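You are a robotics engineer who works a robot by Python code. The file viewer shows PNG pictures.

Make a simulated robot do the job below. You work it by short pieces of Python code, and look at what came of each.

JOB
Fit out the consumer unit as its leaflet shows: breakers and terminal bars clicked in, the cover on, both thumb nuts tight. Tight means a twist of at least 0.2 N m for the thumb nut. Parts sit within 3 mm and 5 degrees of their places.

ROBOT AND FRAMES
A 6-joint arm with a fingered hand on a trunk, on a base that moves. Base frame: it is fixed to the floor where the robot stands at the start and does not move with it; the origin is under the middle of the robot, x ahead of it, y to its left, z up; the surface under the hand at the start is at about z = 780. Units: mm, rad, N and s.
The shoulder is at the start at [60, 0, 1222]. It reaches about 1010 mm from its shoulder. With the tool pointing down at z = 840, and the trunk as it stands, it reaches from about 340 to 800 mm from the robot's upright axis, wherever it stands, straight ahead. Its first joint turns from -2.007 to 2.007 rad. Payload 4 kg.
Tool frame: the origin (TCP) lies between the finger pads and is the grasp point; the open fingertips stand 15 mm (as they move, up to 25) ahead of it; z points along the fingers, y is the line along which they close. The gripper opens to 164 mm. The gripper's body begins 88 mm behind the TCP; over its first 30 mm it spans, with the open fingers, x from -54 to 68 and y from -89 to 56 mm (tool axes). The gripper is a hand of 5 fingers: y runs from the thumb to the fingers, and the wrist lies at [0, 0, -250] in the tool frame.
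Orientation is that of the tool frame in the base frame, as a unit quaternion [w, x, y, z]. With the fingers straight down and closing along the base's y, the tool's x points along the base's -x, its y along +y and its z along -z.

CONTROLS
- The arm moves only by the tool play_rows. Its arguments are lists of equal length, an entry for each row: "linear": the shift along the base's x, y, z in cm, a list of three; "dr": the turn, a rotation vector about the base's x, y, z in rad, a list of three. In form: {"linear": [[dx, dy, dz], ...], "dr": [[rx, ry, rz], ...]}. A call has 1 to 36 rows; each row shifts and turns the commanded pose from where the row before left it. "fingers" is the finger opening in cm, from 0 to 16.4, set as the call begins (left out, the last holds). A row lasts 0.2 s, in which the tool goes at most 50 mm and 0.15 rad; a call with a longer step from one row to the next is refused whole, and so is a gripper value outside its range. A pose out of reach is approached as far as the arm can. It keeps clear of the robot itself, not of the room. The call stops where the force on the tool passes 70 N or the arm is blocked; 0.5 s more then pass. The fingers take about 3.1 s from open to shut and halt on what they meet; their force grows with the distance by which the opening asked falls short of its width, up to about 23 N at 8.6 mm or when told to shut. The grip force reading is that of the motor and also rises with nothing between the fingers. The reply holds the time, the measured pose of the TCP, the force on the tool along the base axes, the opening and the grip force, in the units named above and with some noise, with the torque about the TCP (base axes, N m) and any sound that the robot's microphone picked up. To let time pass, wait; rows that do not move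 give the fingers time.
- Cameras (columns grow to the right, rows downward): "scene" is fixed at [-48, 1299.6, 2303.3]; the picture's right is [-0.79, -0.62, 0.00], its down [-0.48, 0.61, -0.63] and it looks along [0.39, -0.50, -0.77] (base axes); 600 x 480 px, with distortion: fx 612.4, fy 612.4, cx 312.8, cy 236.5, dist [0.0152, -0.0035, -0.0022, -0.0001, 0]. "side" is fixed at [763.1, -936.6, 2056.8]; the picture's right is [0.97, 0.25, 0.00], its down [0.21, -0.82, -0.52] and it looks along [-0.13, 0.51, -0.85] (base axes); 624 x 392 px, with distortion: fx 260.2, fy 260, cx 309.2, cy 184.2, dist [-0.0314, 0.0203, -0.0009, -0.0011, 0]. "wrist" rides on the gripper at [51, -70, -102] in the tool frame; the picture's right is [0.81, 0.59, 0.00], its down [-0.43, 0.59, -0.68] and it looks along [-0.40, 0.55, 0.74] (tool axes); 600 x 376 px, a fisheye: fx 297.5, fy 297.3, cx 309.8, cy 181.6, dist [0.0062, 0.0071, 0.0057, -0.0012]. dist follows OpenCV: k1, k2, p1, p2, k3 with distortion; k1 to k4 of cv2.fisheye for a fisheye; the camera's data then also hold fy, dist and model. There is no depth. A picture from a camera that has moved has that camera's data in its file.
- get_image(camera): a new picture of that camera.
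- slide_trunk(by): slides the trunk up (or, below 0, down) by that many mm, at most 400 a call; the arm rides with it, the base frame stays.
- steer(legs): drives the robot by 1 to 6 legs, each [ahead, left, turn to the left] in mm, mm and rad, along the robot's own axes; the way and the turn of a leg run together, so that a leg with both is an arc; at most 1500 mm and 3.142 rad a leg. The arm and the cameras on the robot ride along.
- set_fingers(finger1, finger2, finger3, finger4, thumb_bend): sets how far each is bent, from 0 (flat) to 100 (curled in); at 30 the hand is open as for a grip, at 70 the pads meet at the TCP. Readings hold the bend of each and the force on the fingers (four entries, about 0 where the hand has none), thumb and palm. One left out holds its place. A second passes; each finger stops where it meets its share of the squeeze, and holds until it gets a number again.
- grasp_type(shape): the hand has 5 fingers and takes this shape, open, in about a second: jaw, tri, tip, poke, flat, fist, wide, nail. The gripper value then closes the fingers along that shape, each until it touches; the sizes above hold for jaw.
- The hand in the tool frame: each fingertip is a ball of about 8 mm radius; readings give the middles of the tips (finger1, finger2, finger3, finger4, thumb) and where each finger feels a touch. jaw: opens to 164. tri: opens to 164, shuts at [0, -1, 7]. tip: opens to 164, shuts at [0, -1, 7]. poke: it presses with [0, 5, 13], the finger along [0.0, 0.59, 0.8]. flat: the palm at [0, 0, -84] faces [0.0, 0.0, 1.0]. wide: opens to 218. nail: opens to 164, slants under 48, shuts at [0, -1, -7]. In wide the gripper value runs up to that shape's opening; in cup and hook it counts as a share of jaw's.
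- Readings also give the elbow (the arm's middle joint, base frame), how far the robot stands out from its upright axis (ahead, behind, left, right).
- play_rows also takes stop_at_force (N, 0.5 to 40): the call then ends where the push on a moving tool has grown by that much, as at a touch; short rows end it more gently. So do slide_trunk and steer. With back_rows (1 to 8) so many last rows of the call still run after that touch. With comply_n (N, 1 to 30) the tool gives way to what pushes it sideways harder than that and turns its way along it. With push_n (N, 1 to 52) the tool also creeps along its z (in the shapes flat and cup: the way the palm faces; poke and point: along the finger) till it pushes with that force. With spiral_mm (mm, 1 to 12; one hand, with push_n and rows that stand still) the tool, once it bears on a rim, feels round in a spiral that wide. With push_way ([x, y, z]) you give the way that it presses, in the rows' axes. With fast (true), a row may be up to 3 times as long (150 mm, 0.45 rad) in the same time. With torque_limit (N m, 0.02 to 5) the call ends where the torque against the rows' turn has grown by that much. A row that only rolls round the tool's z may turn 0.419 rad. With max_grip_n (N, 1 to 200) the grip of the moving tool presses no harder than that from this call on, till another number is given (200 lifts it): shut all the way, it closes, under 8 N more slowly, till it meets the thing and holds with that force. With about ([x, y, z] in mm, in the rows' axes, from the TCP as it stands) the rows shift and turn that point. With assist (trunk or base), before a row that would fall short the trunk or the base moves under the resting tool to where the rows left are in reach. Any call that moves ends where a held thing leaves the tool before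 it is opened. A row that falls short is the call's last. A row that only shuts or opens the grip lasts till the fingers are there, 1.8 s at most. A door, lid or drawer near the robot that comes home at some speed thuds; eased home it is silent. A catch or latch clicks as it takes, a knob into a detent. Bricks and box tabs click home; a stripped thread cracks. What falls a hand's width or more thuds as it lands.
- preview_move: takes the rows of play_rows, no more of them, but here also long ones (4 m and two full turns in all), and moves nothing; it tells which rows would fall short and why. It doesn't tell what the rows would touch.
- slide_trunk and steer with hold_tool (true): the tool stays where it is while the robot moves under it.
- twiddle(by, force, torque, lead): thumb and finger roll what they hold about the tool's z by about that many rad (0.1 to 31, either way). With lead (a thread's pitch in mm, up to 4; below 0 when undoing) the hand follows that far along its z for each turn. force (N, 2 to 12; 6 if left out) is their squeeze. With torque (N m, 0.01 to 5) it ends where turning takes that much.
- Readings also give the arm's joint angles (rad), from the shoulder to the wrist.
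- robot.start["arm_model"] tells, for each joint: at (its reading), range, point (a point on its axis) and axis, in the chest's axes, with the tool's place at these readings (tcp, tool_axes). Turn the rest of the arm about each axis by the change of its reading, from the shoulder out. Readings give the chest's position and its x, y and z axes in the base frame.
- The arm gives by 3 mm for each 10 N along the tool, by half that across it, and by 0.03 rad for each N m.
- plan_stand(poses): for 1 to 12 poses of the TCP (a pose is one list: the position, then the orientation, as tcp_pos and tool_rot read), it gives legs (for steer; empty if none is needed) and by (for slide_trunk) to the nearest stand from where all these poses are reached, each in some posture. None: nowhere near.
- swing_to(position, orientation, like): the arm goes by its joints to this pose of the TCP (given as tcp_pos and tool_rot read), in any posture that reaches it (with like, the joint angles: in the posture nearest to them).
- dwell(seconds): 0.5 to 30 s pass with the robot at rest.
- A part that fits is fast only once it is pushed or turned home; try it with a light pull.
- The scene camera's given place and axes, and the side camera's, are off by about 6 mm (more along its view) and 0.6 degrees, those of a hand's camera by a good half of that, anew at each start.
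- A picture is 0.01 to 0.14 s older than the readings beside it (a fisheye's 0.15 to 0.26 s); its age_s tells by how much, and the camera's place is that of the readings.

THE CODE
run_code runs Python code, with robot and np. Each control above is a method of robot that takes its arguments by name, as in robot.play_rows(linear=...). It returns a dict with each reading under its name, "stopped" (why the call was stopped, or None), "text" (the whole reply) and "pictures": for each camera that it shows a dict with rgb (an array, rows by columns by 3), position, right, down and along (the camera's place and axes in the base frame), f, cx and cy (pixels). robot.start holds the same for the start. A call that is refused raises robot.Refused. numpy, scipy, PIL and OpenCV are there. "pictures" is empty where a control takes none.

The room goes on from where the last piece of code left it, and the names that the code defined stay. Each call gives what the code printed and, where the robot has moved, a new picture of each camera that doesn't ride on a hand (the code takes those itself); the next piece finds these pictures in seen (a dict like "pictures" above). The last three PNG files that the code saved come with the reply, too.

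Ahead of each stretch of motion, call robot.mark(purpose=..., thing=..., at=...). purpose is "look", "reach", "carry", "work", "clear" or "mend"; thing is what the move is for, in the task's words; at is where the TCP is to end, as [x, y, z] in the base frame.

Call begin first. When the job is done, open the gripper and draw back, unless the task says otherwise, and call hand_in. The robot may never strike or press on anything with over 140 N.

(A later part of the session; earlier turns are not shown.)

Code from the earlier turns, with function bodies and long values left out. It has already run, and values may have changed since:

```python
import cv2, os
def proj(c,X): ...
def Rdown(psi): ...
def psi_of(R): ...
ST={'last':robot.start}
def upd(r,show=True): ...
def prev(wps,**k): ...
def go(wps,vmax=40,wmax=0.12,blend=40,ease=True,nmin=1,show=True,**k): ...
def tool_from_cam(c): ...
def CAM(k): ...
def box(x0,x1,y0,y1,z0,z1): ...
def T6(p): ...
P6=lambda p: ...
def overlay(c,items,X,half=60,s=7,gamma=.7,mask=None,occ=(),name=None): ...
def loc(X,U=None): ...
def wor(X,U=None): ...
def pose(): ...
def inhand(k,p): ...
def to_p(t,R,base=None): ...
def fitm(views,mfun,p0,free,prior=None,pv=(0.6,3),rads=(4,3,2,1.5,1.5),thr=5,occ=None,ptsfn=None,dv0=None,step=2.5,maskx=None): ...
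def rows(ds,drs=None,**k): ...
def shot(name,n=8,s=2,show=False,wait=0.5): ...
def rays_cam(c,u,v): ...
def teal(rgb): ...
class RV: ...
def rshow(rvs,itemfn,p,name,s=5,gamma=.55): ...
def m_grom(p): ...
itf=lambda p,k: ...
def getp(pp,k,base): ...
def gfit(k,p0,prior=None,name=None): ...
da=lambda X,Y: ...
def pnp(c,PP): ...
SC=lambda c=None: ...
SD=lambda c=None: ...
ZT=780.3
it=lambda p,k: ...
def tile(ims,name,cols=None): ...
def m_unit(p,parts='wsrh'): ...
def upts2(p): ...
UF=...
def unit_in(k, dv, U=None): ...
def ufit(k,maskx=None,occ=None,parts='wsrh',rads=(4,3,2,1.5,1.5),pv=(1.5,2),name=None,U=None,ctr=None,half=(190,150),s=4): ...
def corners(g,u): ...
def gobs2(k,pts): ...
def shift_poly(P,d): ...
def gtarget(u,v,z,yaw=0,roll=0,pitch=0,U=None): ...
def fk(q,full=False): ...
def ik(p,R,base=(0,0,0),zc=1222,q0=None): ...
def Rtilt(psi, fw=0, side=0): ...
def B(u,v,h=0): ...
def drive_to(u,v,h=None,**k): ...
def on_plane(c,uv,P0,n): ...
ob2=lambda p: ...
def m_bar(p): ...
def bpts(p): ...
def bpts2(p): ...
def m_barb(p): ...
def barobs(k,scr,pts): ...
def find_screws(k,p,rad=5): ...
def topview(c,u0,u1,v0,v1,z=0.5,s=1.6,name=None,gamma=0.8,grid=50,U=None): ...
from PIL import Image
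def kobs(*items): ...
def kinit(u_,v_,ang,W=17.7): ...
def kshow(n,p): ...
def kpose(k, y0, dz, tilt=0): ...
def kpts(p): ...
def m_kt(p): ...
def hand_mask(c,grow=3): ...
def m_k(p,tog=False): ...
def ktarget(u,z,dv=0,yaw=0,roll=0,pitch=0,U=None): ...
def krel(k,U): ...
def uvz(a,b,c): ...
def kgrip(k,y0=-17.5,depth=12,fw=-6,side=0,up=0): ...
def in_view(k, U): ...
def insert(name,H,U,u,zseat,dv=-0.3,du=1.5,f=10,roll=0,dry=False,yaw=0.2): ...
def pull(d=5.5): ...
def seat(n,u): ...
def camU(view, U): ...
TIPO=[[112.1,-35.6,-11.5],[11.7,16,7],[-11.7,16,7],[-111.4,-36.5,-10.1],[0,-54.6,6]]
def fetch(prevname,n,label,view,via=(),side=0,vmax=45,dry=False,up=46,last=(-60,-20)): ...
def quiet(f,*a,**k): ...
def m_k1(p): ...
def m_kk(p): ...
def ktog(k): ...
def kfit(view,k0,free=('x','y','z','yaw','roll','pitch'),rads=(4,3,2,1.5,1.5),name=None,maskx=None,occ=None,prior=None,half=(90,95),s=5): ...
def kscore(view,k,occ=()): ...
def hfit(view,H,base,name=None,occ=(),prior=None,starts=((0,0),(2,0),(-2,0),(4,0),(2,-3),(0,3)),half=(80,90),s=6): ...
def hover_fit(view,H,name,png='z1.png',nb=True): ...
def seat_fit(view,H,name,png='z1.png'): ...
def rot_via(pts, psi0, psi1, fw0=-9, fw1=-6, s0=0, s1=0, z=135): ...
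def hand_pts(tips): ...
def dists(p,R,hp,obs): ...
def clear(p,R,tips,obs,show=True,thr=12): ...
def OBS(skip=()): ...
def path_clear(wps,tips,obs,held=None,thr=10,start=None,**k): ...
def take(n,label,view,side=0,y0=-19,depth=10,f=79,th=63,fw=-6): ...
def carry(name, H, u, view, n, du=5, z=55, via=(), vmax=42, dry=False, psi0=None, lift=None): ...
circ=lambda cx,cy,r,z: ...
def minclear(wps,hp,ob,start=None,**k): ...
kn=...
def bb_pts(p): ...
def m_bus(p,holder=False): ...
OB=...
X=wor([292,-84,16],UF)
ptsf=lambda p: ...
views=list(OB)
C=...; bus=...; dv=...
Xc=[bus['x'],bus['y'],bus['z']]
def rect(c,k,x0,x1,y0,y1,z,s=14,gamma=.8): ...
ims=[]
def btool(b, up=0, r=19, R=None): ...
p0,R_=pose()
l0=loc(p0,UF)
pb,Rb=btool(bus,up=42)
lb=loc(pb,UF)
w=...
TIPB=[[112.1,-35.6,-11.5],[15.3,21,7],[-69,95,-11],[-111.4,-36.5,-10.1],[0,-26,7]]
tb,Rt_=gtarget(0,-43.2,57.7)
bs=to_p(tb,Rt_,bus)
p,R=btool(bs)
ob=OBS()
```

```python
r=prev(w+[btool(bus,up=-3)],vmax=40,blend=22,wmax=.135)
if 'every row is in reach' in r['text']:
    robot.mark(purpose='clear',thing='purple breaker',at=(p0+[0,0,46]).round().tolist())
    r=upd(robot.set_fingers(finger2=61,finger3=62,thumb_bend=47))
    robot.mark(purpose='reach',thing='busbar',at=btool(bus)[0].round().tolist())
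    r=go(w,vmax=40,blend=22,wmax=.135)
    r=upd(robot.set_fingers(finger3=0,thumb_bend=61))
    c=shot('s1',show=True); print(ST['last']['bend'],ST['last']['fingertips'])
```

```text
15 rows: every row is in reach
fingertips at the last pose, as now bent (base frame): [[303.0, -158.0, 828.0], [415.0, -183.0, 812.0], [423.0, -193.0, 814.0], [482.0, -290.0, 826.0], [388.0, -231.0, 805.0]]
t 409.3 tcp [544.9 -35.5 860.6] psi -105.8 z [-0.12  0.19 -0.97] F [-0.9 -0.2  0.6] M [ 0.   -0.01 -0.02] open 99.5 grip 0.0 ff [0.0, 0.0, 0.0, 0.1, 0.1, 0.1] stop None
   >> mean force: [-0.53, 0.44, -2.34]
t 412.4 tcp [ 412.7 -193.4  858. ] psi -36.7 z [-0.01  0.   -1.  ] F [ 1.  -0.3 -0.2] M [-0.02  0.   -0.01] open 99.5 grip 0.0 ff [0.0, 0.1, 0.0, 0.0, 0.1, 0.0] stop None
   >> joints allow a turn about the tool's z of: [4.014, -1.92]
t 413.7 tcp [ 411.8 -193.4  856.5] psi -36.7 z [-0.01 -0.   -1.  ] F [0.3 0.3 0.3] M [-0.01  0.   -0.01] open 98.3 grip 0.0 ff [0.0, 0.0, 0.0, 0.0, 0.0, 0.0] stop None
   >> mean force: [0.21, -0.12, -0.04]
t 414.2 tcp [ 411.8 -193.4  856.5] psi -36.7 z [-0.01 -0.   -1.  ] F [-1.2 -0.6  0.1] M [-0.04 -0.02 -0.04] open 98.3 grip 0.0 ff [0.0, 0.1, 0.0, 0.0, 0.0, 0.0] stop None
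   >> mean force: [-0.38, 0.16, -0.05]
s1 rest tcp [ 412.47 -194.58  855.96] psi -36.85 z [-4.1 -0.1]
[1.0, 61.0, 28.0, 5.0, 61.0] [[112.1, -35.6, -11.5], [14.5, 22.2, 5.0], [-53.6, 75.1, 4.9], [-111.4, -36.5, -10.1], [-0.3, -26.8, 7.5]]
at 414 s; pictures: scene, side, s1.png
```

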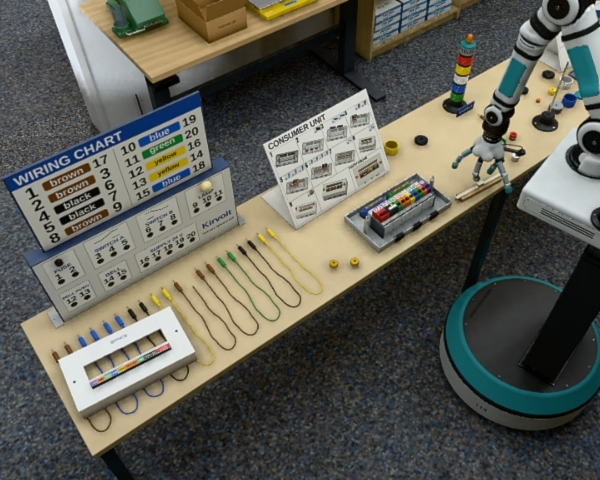

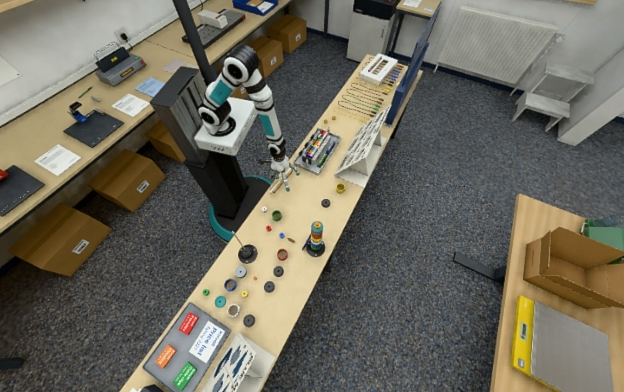

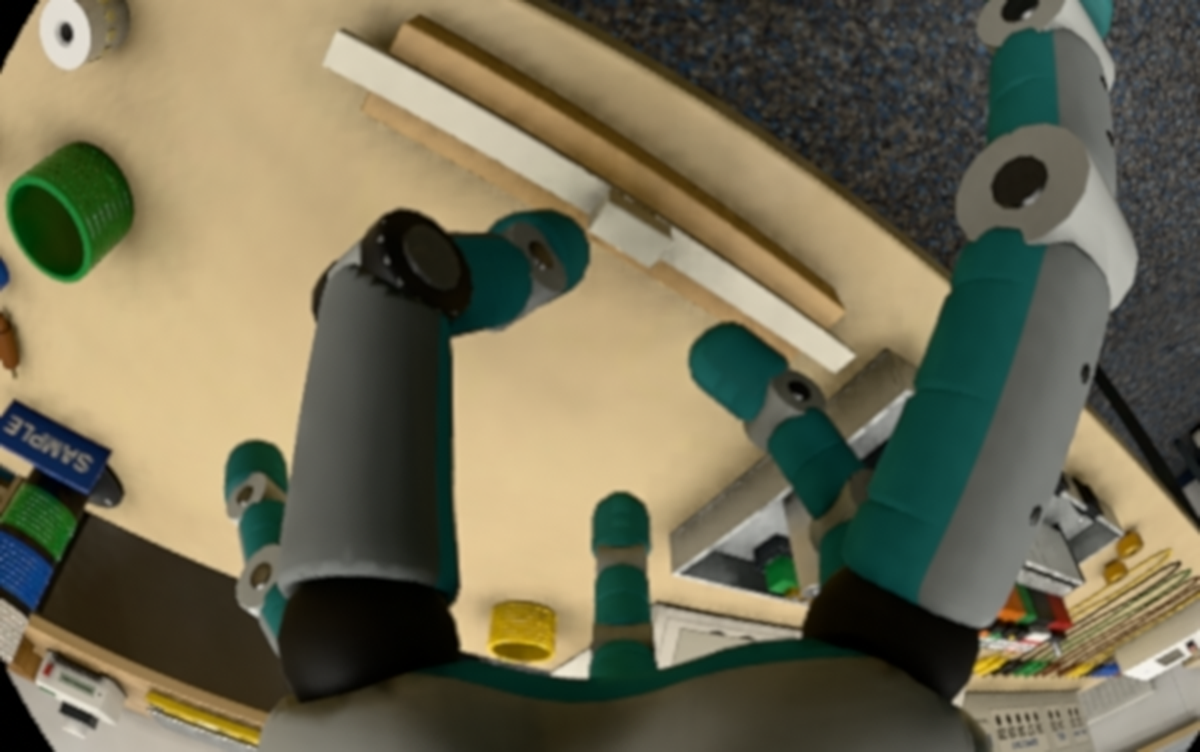

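```python
def bfit(view,b0,free=('x','y','z','yaw'),holder=True,rads=(5,4,3,2,1.5,1.5),prior=None,occ=(),name=None,s=4,half=(150,105),maskx=None):
    pr=dict(x=5,y=5,z=1.5,yaw=3,roll=5,pitch=3); pr.update(prior or {})
    b,dv,C=fitm([view],lambda p:m_bus(p,holder),b0,list(free),prior=pr,pv=(0.01,0.01),rads=rads,occ={view:list(occ)},step=2.0,maskx={view:maskx or []})
    if name: overlay(view,[(m_bus(b,holder),P6(b))]+list(occ),[b['x'],b['y'],b['z']],half,s,.8,name=name,mask=hand_mask(CAM(view),2))
    return b
b1=bfit('s1',bus,name='z1.png',s=5,half=(170,105))
b1=bfit('s1',b1,free=('x','y','z','yaw','L','hx','hl','W','l'),rads=(2,1.5,1.5))
print(loc([b1['x'],b1['y'],b1['z']],UF))
```

```text
n [755] cost 25.0 x=407.59(0.13) y=-192.74(0.26) z=796.06(0.26) yaw=71.44(0.05)
    s1 [ 0.  0. -0. -0. -0. -0.]
n [729] cost 18.0 x=407.44(0.14) y=-193.13(0.22) z=796.16(0.27) yaw=71.44(0.05) L=208.31(0.70) hx=-0.13(0.42) hl=176.55(0.76) W=11.61(0.13) l=23.02(0.59)
    s1 [ 0.  0. -0. -0. -0. -0.]
[292.52 -84.13  16.35]
at 414 s; pictures: z1.png
```

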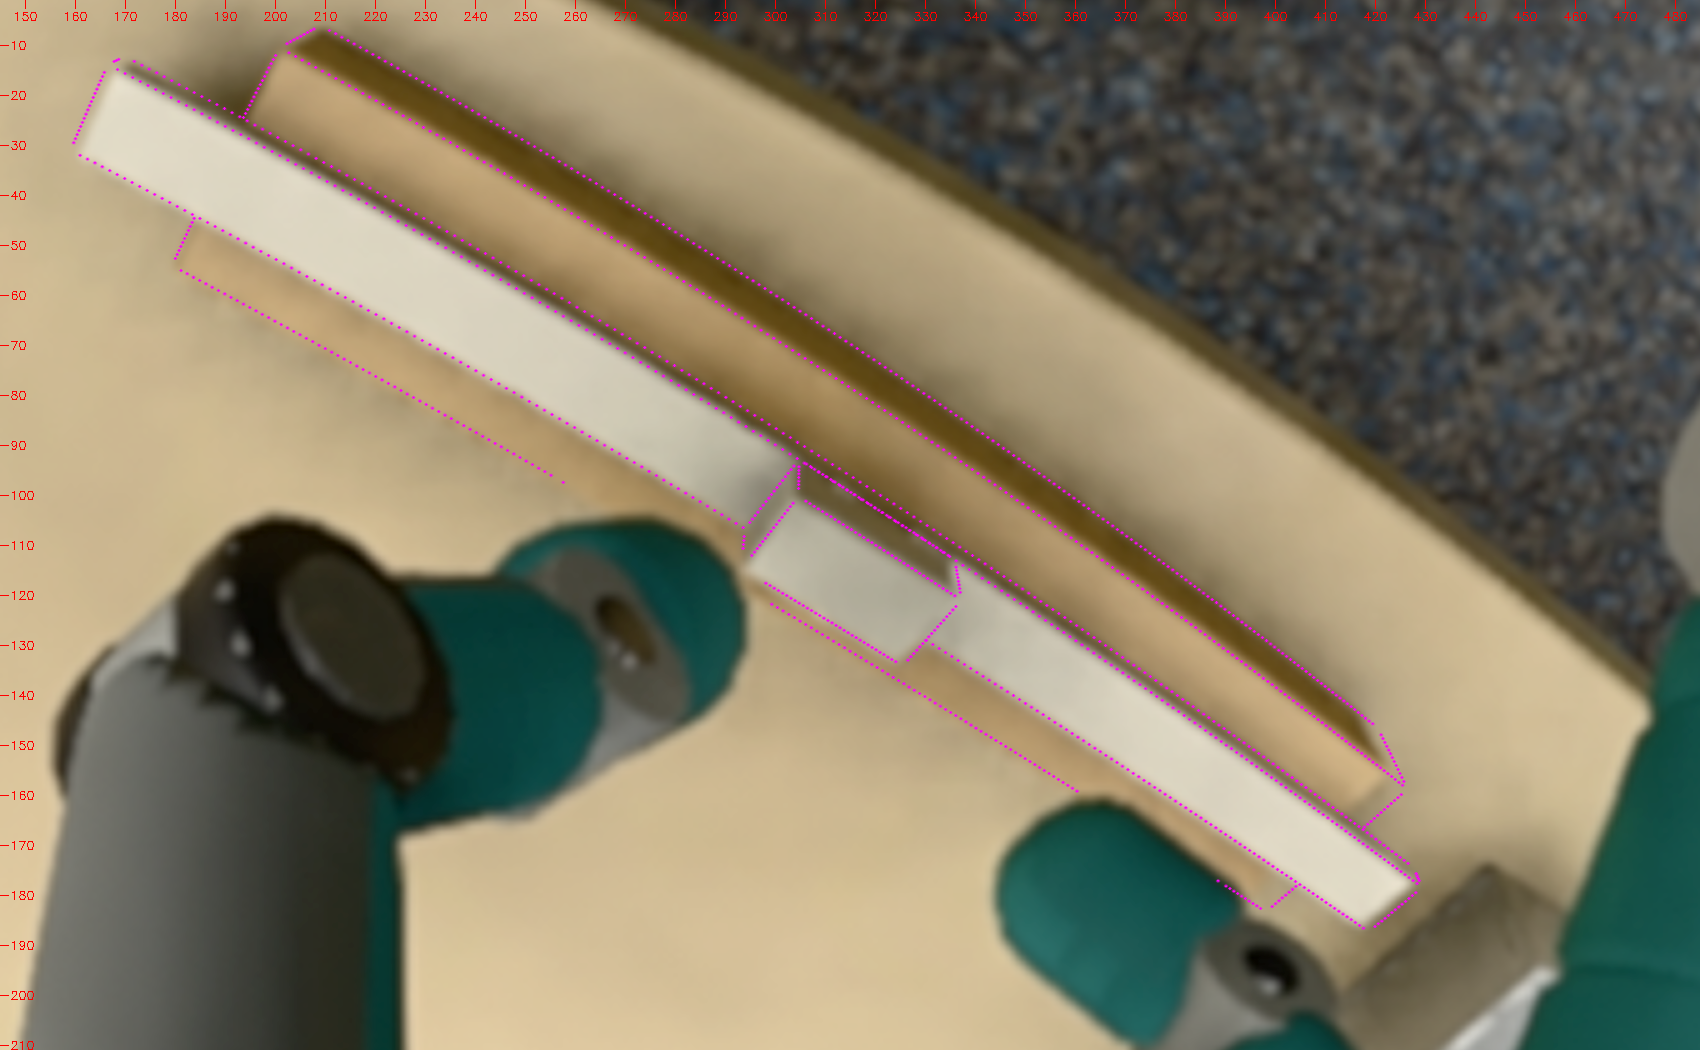

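```python
bus=b1; bus['Lb']=207.5
p,R=btool(bus,up=4)
robot.mark(purpose='reach',thing='busbar',at=btool(bus)[0].round().tolist())
r=go([(p+[0,0,14],R),(p,R)],vmax=13,blend=6)
r=rows([uvz(0,0,-1.5)]*5,stop_at_force=2.5)
c=shot('s2',show=False,wait=0); r=ST['last']; print(r['bend'],r['fingertips'])
b2=bfit('s2',bus,name='z1.png',s=5,half=(170,115)); Hb=inhand('s2',b2); print(Hb[0], np.degrees(np.arctan2(Hb[1][0,0],Hb[1][1,0])))
```

```text
t 415.6 tcp [ 412.  -194.7  820.5] psi -36.5 z [-0. -0. -1.] F [0.6 0.4 0.8] M [0.   0.   0.02] open 98.3 grip 0.1 ff [0.0, 0.1, 0.0, 0.0, 0.0, 0.1] stop None
   >> joints allow a turn about the tool's z of: [4.363, -2.269]
t 417.2 tcp [ 415.  -196.4  816.5] psi -36.5 z [-0. -0. -1.] F [ 0.2 -0.1  0.2] M [0.   0.01 0.01] open 98.3 grip 0.3 ff [0.0, 0.0, 0.0, 0.1, 0.1, 0.0] stop stopped in row 5: the force on the tool changed by as much as was asked; the commanded pose now lies on the row's line, as far along as the tool got
   >> joints allow a turn about the tool's z of: [4.363, -2.443] | stopped in row 5: the force on the tool changed by as much as was asked; the commanded pose now lies on the row's line, as far along as the tool got
s2 rest tcp [ 413.72 -195.98  816.59] psi -36.44 z [ 1.1 -0. ]
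[1.0, 61.0, 0.0, 5.0, 61.0] [[112.1, -35.6, -11.5], [14.5, 22.2, 5.0], [-69.0, 95.1, -9.8], [-111.4, -36.5, -10.1], [0.3, -26.1, 7.7]]
n [667] cost 37.8 x=407.75(0.08) y=-192.14(0.14) z=796.31(0.19) yaw=71.51(0.06)
    s2 [-0. -0. -0. -0. -0. -0.]
[ 7.11 -0.48 20.28] 17.953692264669193
at 417 s; pictures: scene, side, z1.png
```

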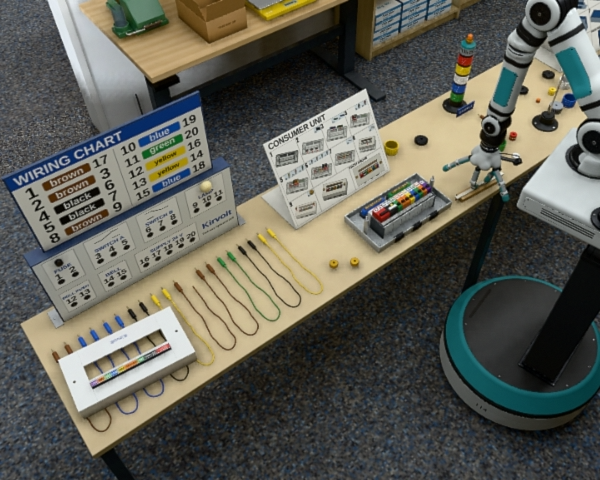

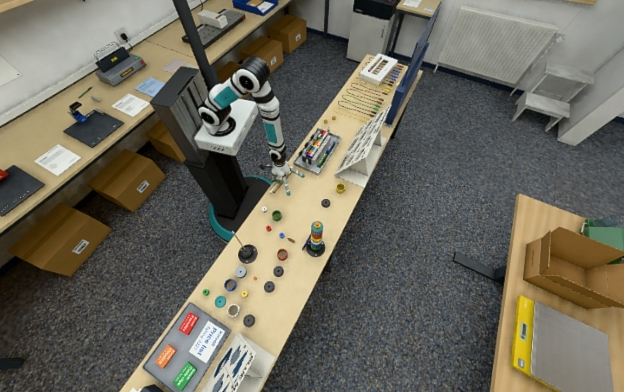

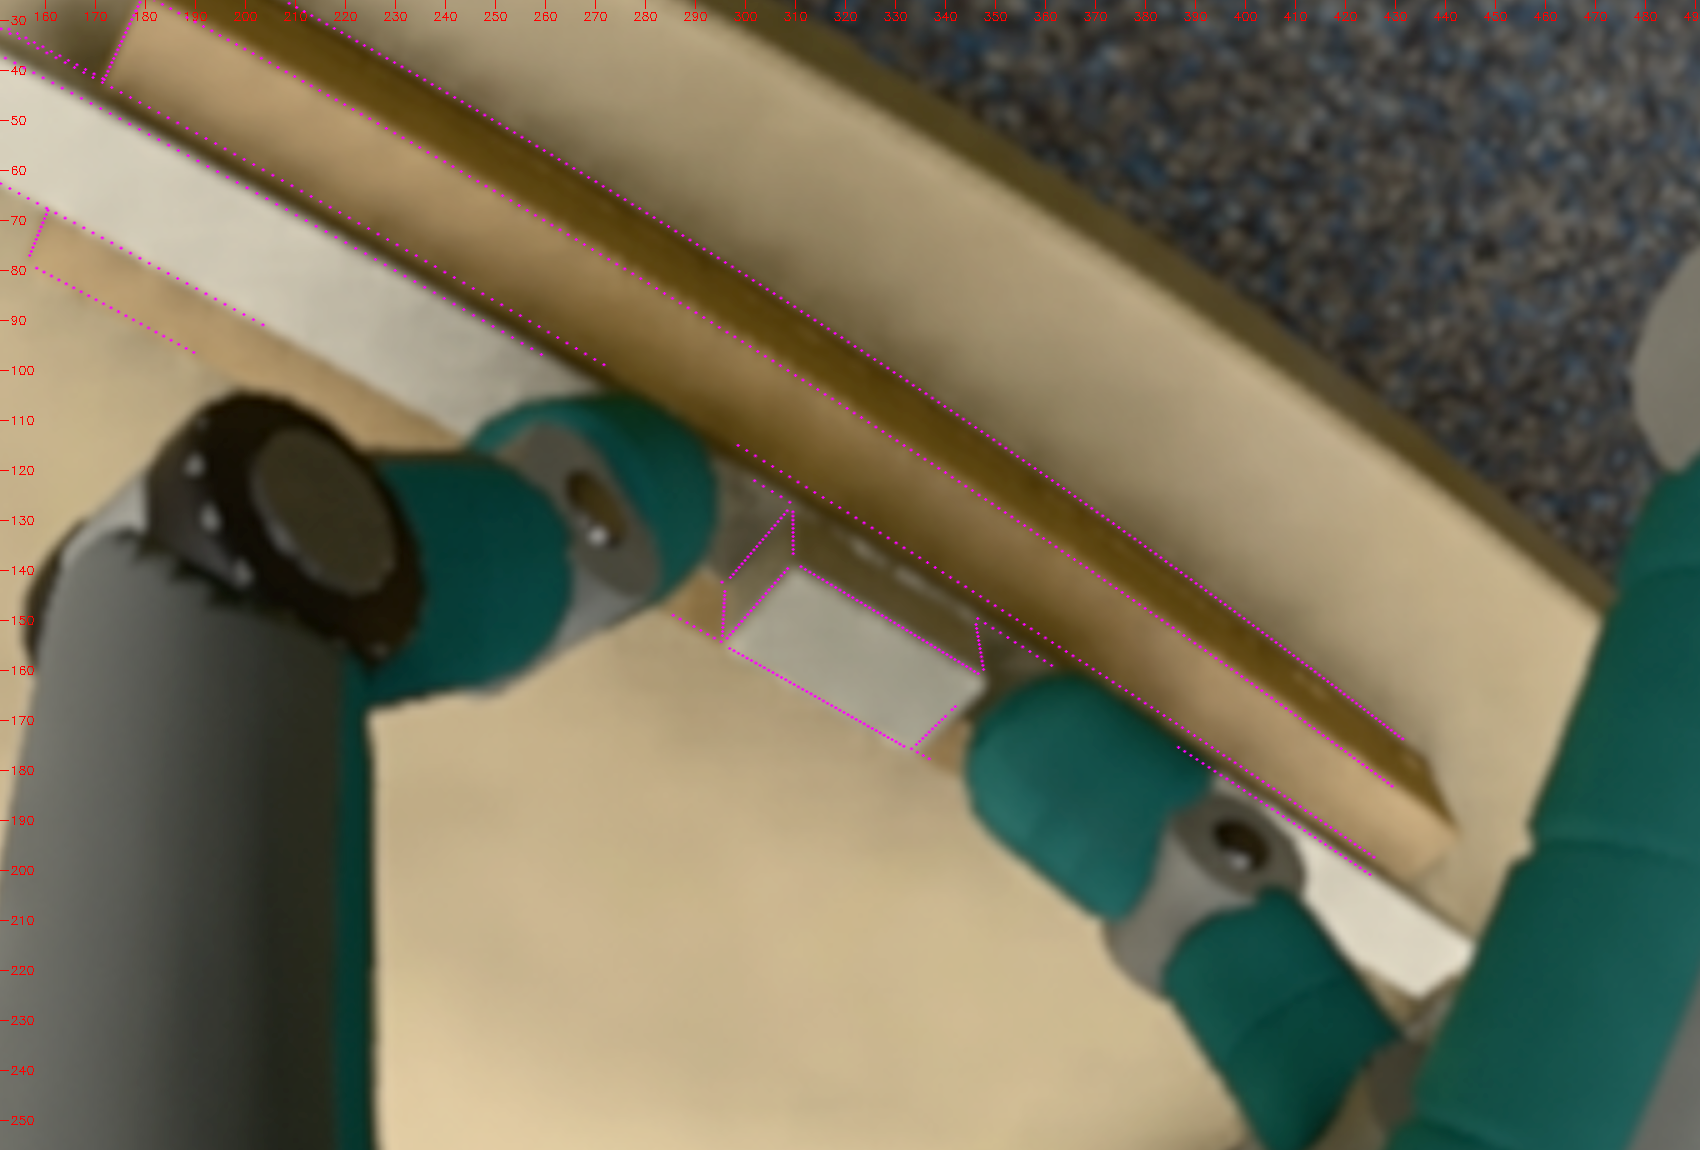

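```python
r=upd(robot.set_fingers(finger2=71,thumb_bend=72)); print(r['bend'],r['fingertips'])
c=shot('s3',show=False,wait=0)
b3=bfit('s3',b2,name='z1.png',s=5,half=(170,115)); Hb=inhand('s3',b3); print(Hb[0], np.degrees(np.arctan2(Hb[1][0,0],Hb[1][1,0])))
```

```text
t 418.4 tcp [ 412.  -195.6  820.5] psi -36.5 z [ 0.  0. -1.] F [-1.2 -2.6 15.8] M [ 0.34  0.02 -0.04] open 101.2 grip 20.9 ff [0.0, 28.1, 0.0, 0.0, 13.7, 0.1] stop None
   >> mean force: [-1.03, -1.64, 7.01] | touch: [-, [13.8, 15.7, 15.9], -, -, [1.9, -8.2, 10.7]]
[1.0, 61.0, 0.0, 5.0, 70.0] [[112.1, -35.6, -11.5], [12.5, 18.5, 11.2], [-69.0, 95.1, -9.8], [-111.4, -36.5, -10.1], [0.7, -13.3, 9.8]]
s3 rest tcp [ 413.14 -195.69  820.82] psi -36.35 z [ 0.7 -1.4]
n [555] cost 34.1 x=408.58(0.10) y=-192.29(0.23) z=797.81(0.20) yaw=71.71(0.06)
    s3 [-0.  0. -0. -0. -0. -0.]
[ 5.72  0.06 23.  ] 18.054319633987188
at 418 s; pictures: scene, side, z1.png
```

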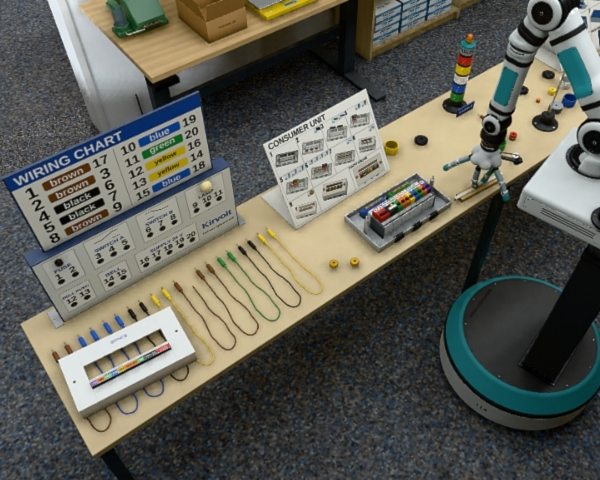

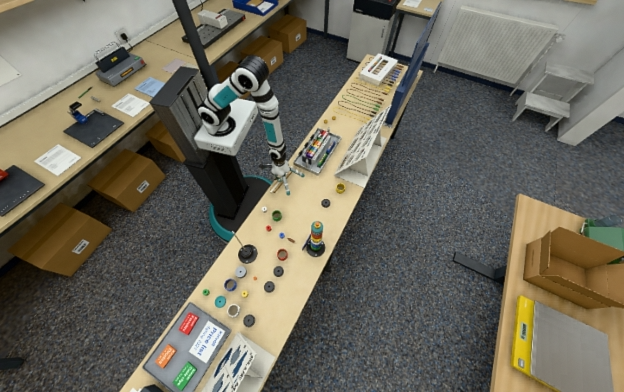

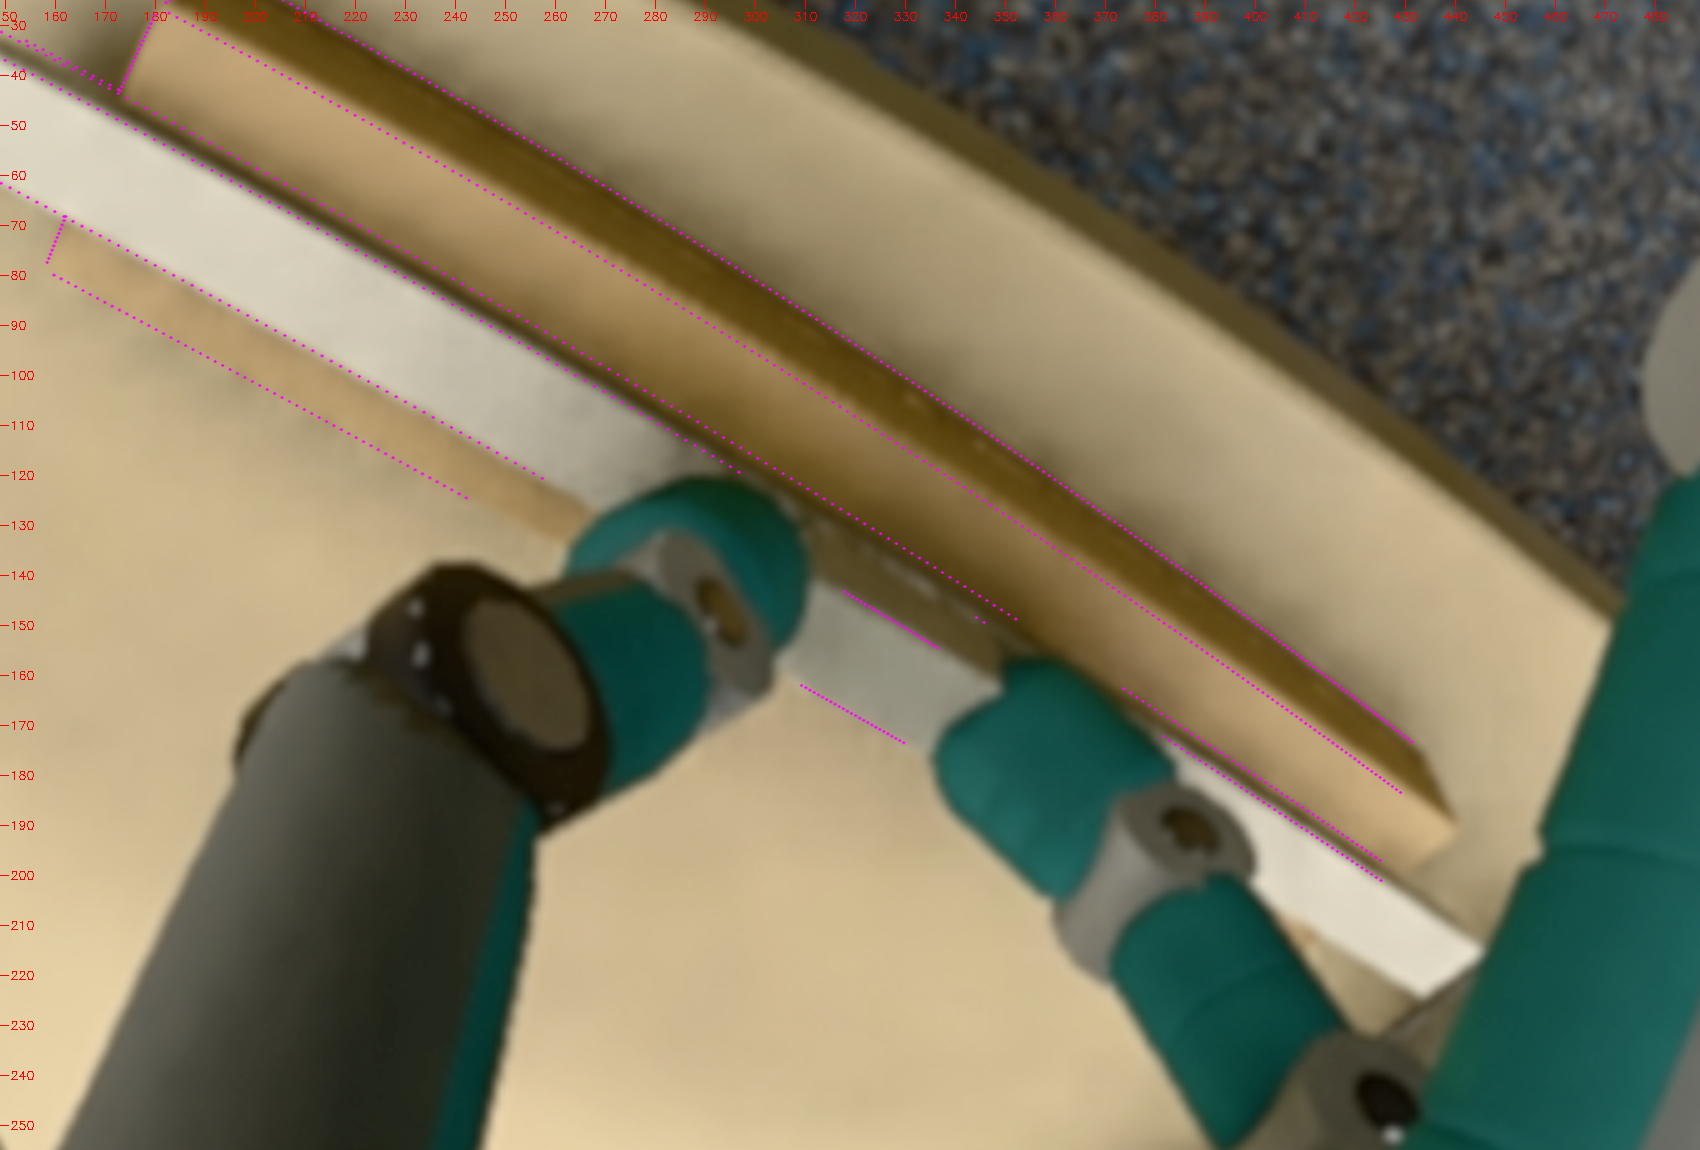

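```python
robot.mark(purpose='carry',thing='busbar',at=btool(bs)[0].round().tolist())
r=rows([uvz(0,0,3),uvz(0,0,5),uvz(0,0,6),uvz(0,0,6),uvz(0,0,4)])
c=shot('s4',show=True,wait=0); r=ST['last']; print(r['bend'],r['fingertips'])
```

```text
t 419.6 tcp [ 414.2 -195.4  826.7] psi -36.5 z [-0. -0. -1.] F [ 0.1 -0.2 -0.2] M [-0.03 -0.03 -0.01] open 102.4 grip 0.0 ff [0.0, 0.0, 0.0, 0.0, 0.1, 0.0] stop stopped in row 4: the held thing left the tool; the commanded pose is now the measured one
   >> joints allow a turn about the tool's z of: [4.189, -2.094] | stopped in row 4: the held thing left the tool; the commanded pose is now the measured one
s4 rest tcp [ 413.56 -194.88  827.32] psi -36.45 z [ 0.5 -0.9]
[1.0, 67.0, 0.0, 5.0, 70.0] [[112.1, -35.6, -11.5], [9.4, 9.5, 7.7], [-69.0, 95.1, -9.8], [-111.4, -36.5, -10.1], [0.3, -4.8, 4.7]]
at 420 s; pictures: scene, side, s4.png
```

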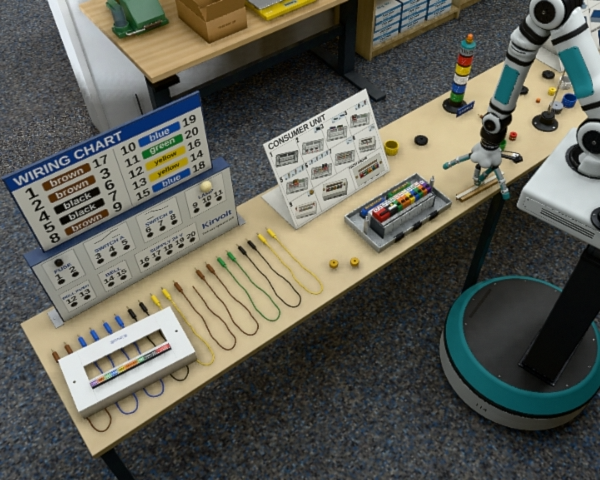

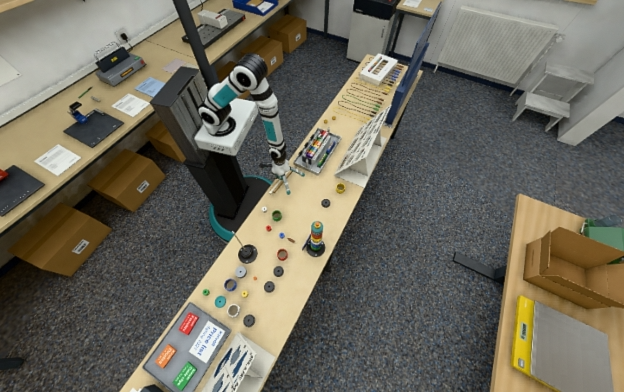

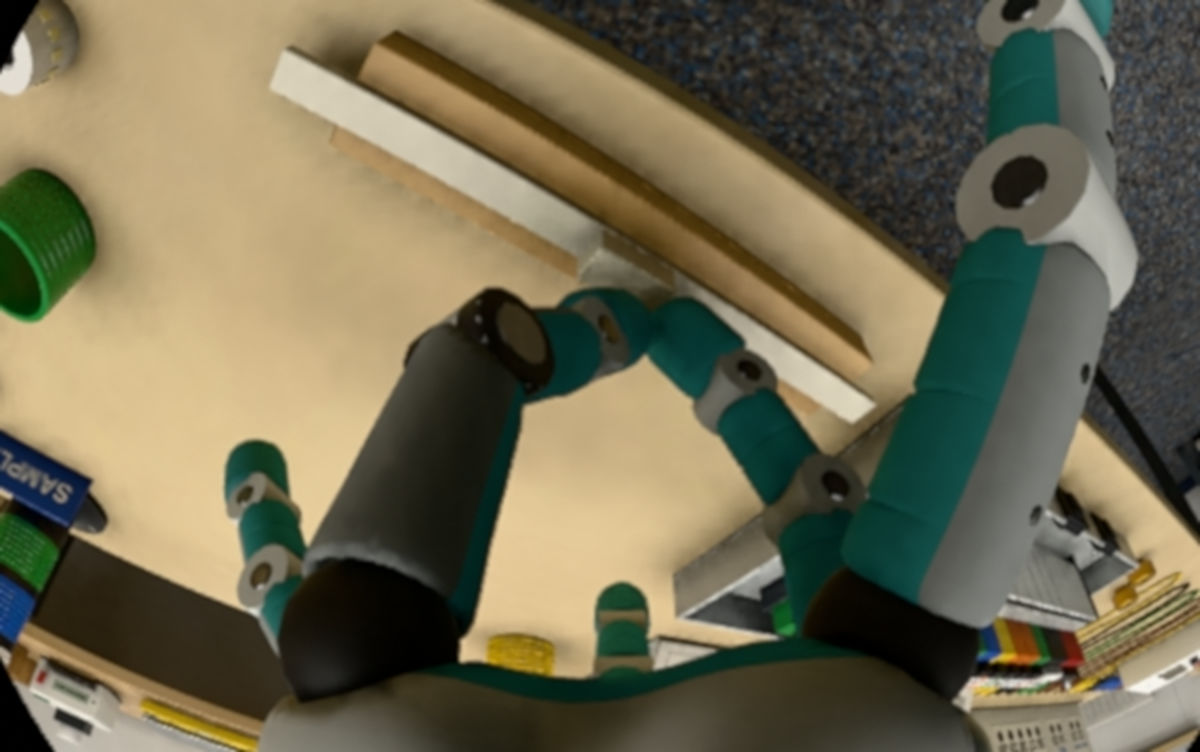

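```python
b4=bfit('s4',bus); print(loc([b4['x'],b4['y'],b4['z']],UF))
p,R=btool(b4,up=2.5)
robot.mark(purpose='mend',thing='busbar',at=btool(b4)[0].round().tolist())
r=upd(robot.set_fingers(finger2=61,thumb_bend=61)); print(r['bend'],r['fingertips'])
p0=tool_from_cam(CAM('s4'))[0]; d=p-p0; print(d)
r=rows([d*[.5,.5,.4],d*[.5,.5,.6]]+[uvz(0,0,-1.5)]*5,stop_at_force=3)
c=shot('s5',show=False,wait=0); r=ST['last']; print(r['bend'],r['fingertips'])
b2=bfit('s5',b4,name='z1.png',s=5,half=(170,115)); Hb=inhand('s5',b2); print(Hb[0], np.degrees(np.arctan2(Hb[1][0,0],Hb[1][1,0])))
```

```text
n [747] cost 43.4 x=408.16(0.10) y=-191.51(0.20) z=796.70(0.21) yaw=71.77(0.05)
    s4 [-0. -0. -0. -0. -0. -0.]
[290.78 -83.83  16.89]
t 420.7 tcp [ 413.9 -195.4  826.8] psi -36.5 z [-0. -0. -1.] F [-0.3  0.4  1.6] M [ 0.    0.   -0.03] open 98.6 grip 0.1 ff [0.1, 0.0, 0.0, 0.0, 0.0, 0.1] stop None
   >> mean force: [-0.05, -0.08, 0.17]
[1.0, 61.0, 0.0, 5.0, 61.0] [[112.1, -35.6, -11.5], [14.7, 20.7, 7.4], [-69.0, 95.1, -9.8], [-111.4, -36.5, -10.1], [-0.3, -27.4, 6.8]]
[ 0.18  1.53 -8.31]
t 422.5 tcp [ 413.3 -192.3  816.9] psi -36.5 z [-0. -0. -1.] F [-0.7  0.8 -0.6] M [ 0.   -0.02  0.01] open 98.0 grip 0.0 ff [0.0, 0.0, 0.1, 0.1, 0.2, 0.1] stop stopped in row 6: the force on the tool changed by as much as was asked; the commanded pose now lies on the row's line, as far along as the tool got
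   >> joints allow a turn about the tool's z of: [4.363, -2.269] | stopped in row 6: the force on the tool changed by as much as was asked; the commanded pose now lies on the row's line, as far along as the tool got
s5 rest tcp [ 414.39 -192.89  816.33] psi -36.52 z [-0.6 -1. ]
[1.0, 61.0, 0.0, 5.0, 61.0] [[112.1, -35.6, -11.5], [16.2, 21.4, 7.5], [-69.0, 95.1, -9.8], [-111.4, -36.5, -10.1], [-0.3, -27.4, 6.8]]
n [574] cost 40.1 x=407.84(0.09) y=-191.84(0.21) z=797.01(0.21) yaw=71.63(0.06)
    s5 [ 0.  0. -0. -0. -0. -0.]
[ 5.89 -3.03 19.33] 18.145441407343416
at 422 s; pictures: scene, side, z1.png
```

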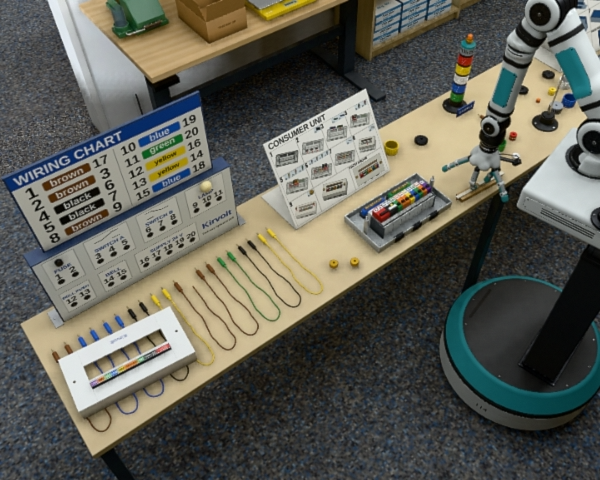

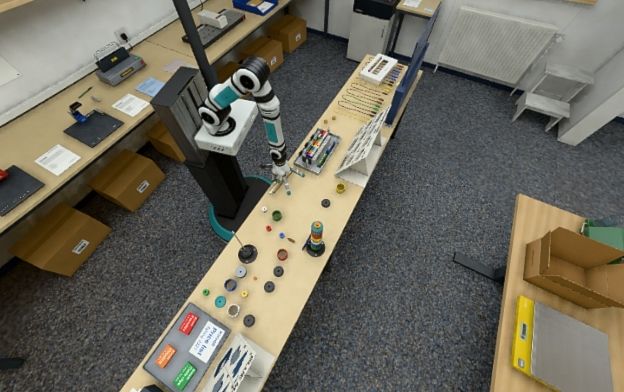

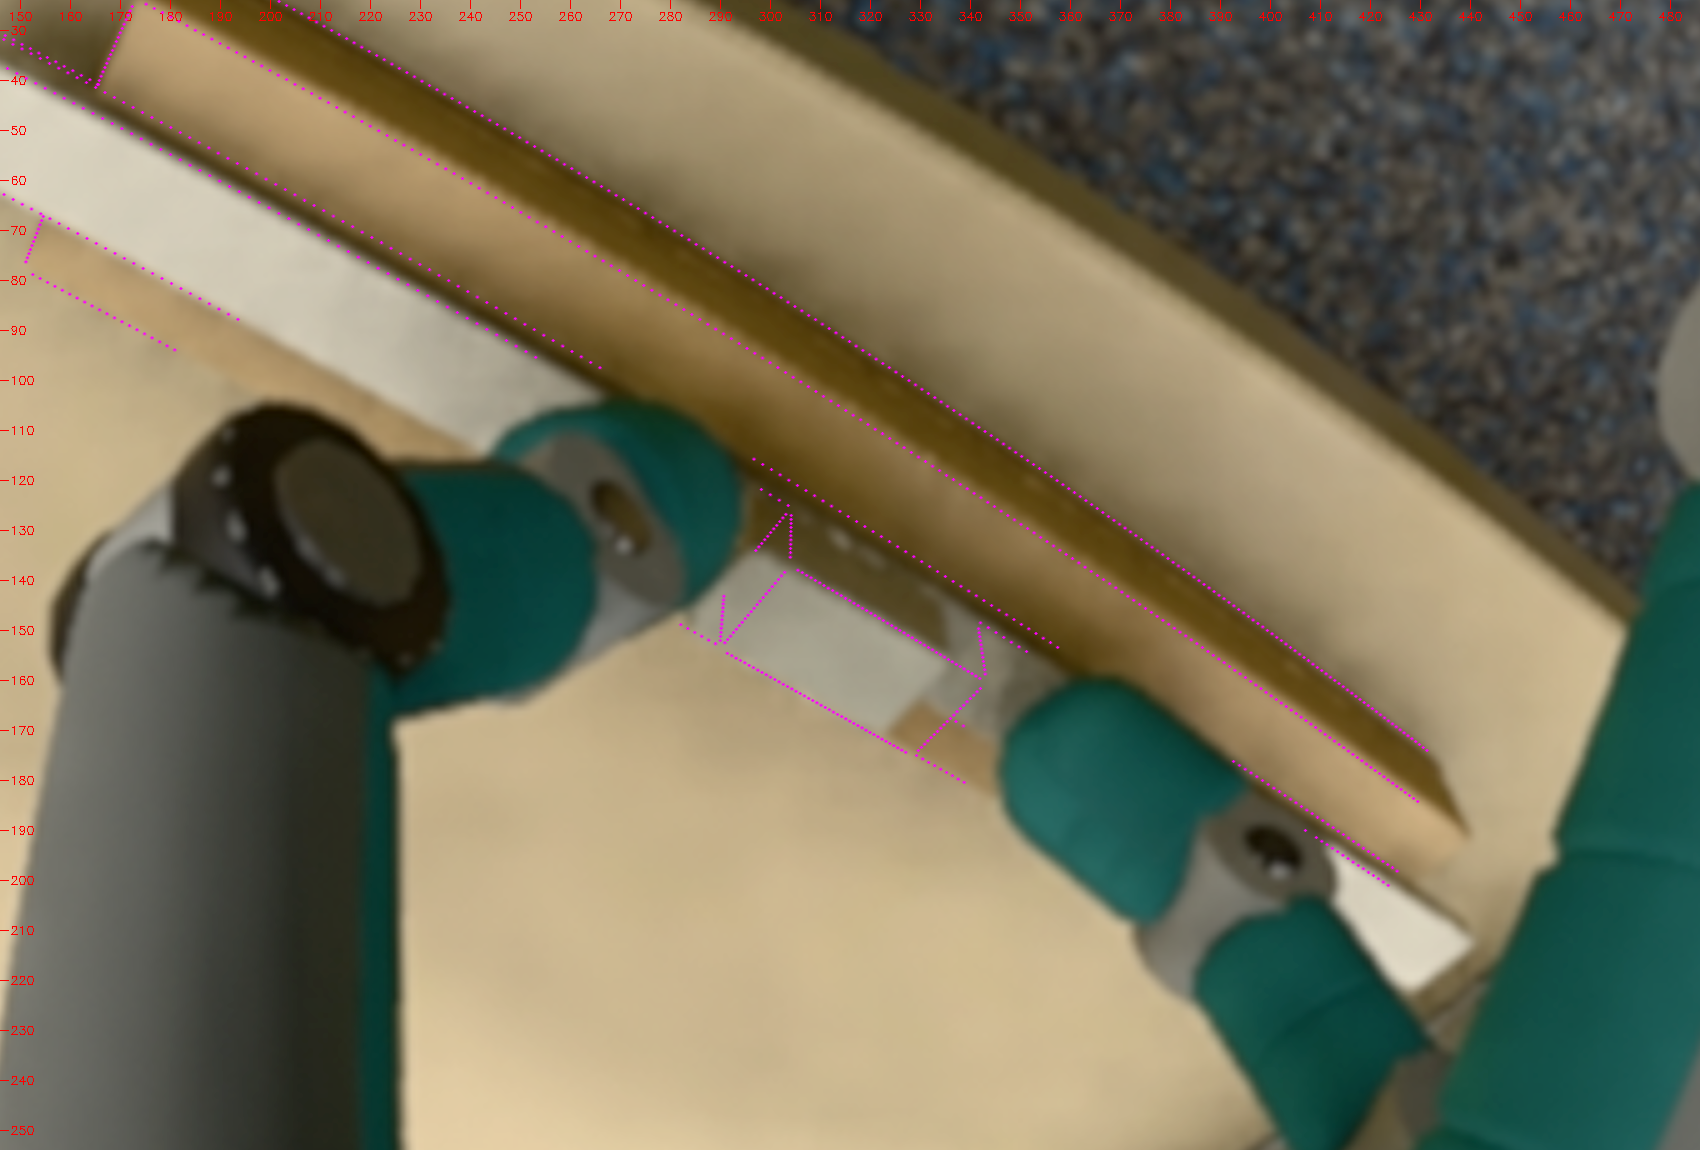

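```python
t,R=T6(P6(b2)); bb=to_p(t-R[:,0]*4.3,R,b2); bb['hx']+=4.3
b2=bfit('s5',bb,free=('x','y','z','yaw','hx'),name='z1.png',s=5,half=(170,115),rads=(3,2,1.5,1.5)); Hb=inhand('s5',b2)
ax=np.array([0.309,0.951,0]); lat=np.array([0.951,-0.309,0]); off=Hb[0]-[5.6,-1.8,0]
print(Hb[0],'along',off@ax,'lat',off@lat)
```

```text
n [624] cost 42.3 x=406.60(0.10) y=-195.63(0.21) z=796.89(0.19) yaw=71.65(0.06) hx=3.84(0.30)
    s5 [-0. -0.  0.  0. -0. -0.]
[ 4.63 -6.82 19.44] along -5.069508955588251 lat 0.6284857899463687
at 422 s; pictures: z1.png
```

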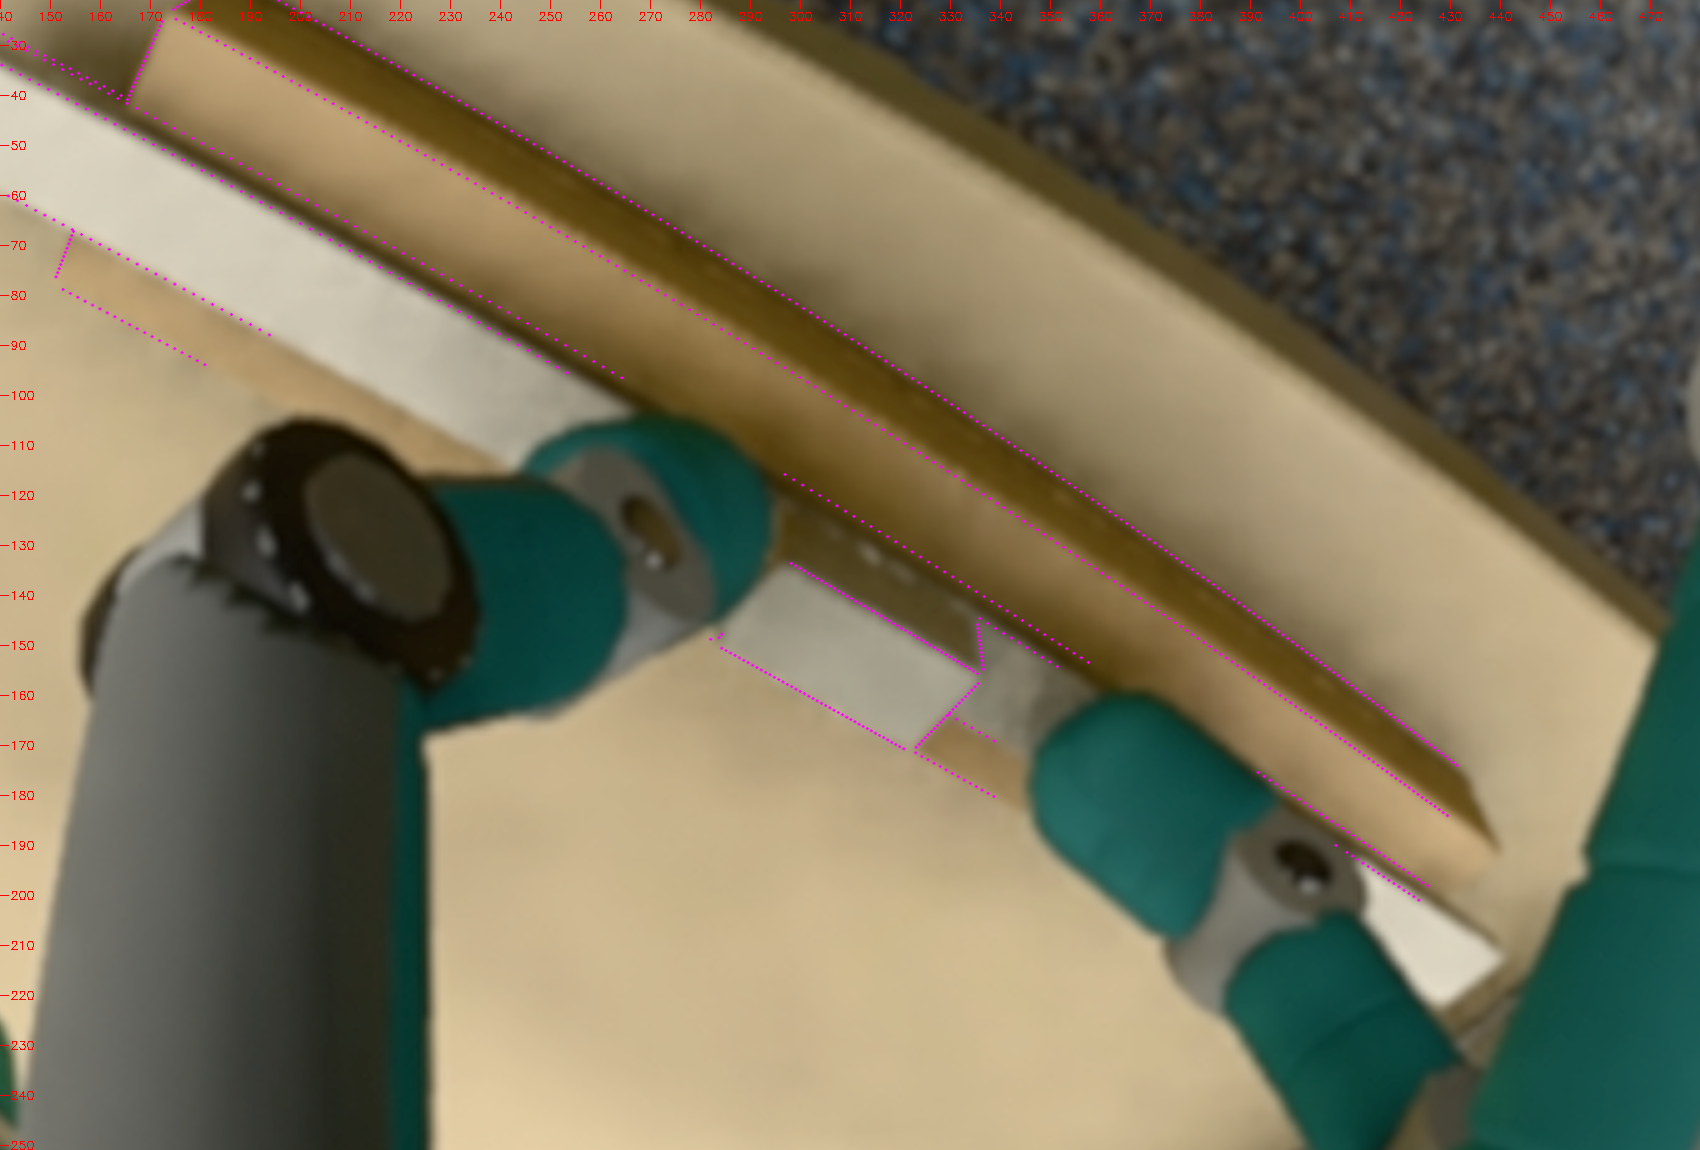

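```python
r=upd(robot.set_fingers(finger2=66,thumb_bend=66)); print(r['bend'],r['fingertips'])
c=shot('s6',show=False,wait=0.5); r=ST['last']; print(r['bend'],r['fingertips'])
t,R=T6(P6(b2)); bb=to_p(t+R[:,0]*4,R,b2); bb['hx']-=4
b3=bfit('s6',bb,free=('x','y','z','yaw','hx'),name='z1.png',s=5,half=(170,115)); Hb=inhand('s6',b3); off=Hb[0]-[5.6,-1.8,0]
print(Hb[0],'along',off@ax,'lat',off@lat)
```

```text
t 423.8 tcp [ 413.1 -193.   817.7] psi -36.5 z [ 0.  0. -1.] F [0.2 2.6 5.1] M [0.16 0.02 0.03] open 99.4 grip 7.1 ff [0.0, 10.8, 0.0, 0.0, 4.1, 0.0] stop None
   >> mean force: [-0.84, -0.26, 4.42] | touch: [-, [9.8, 13.2, 12.6], -, -, [1.3, -13.1, 7.3]]
[1.0, 64.0, 0.0, 5.0, 65.0] [[112.1, -35.6, -11.5], [10.6, 15.3, 8.2], [-69.0, 95.1, -9.8], [-111.4, -36.5, -10.1], [0.4, -18.9, 7.0]]
t 424.3 tcp [ 411.7 -193.6  818.2] psi -36.5 z [-0. -0. -1.] F [-1.5 -2.1  3.4] M [0.03 0.05 0.05] open 99.9 grip 9.2 ff [0.0, 8.8, 0.0, 0.1, 9.3, 0.1] stop None
   >> mean force: [-1.74, -0.53, 4.7] | touch: [-, [10.2, 12.6, 9.5], -, -, [2.5, -9.8, 7.9]]
s6 rest tcp [ 413.1  -192.83  818.77] psi -36.35 z [-1.7  0.2]
[1.0, 63.0, 0.0, 5.0, 68.0] [[112.1, -35.6, -11.5], [11.1, 17.9, 7.8], [-69.0, 95.1, -9.8], [-111.4, -36.5, -10.1], [-0.3, -15.0, 7.4]]
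n [476] cost 23.2 x=409.47(0.10) y=-189.20(0.24) z=798.61(0.21) yaw=71.75(0.06) hx=-1.92(0.33)
    s6 [-0. -0.  0.  0.  0.  0.]
[ 5.04  0.79 20.17] along 2.285886168083907 lat -1.3313797750891883
at 424 s; pictures: scene, side, z1.png
```

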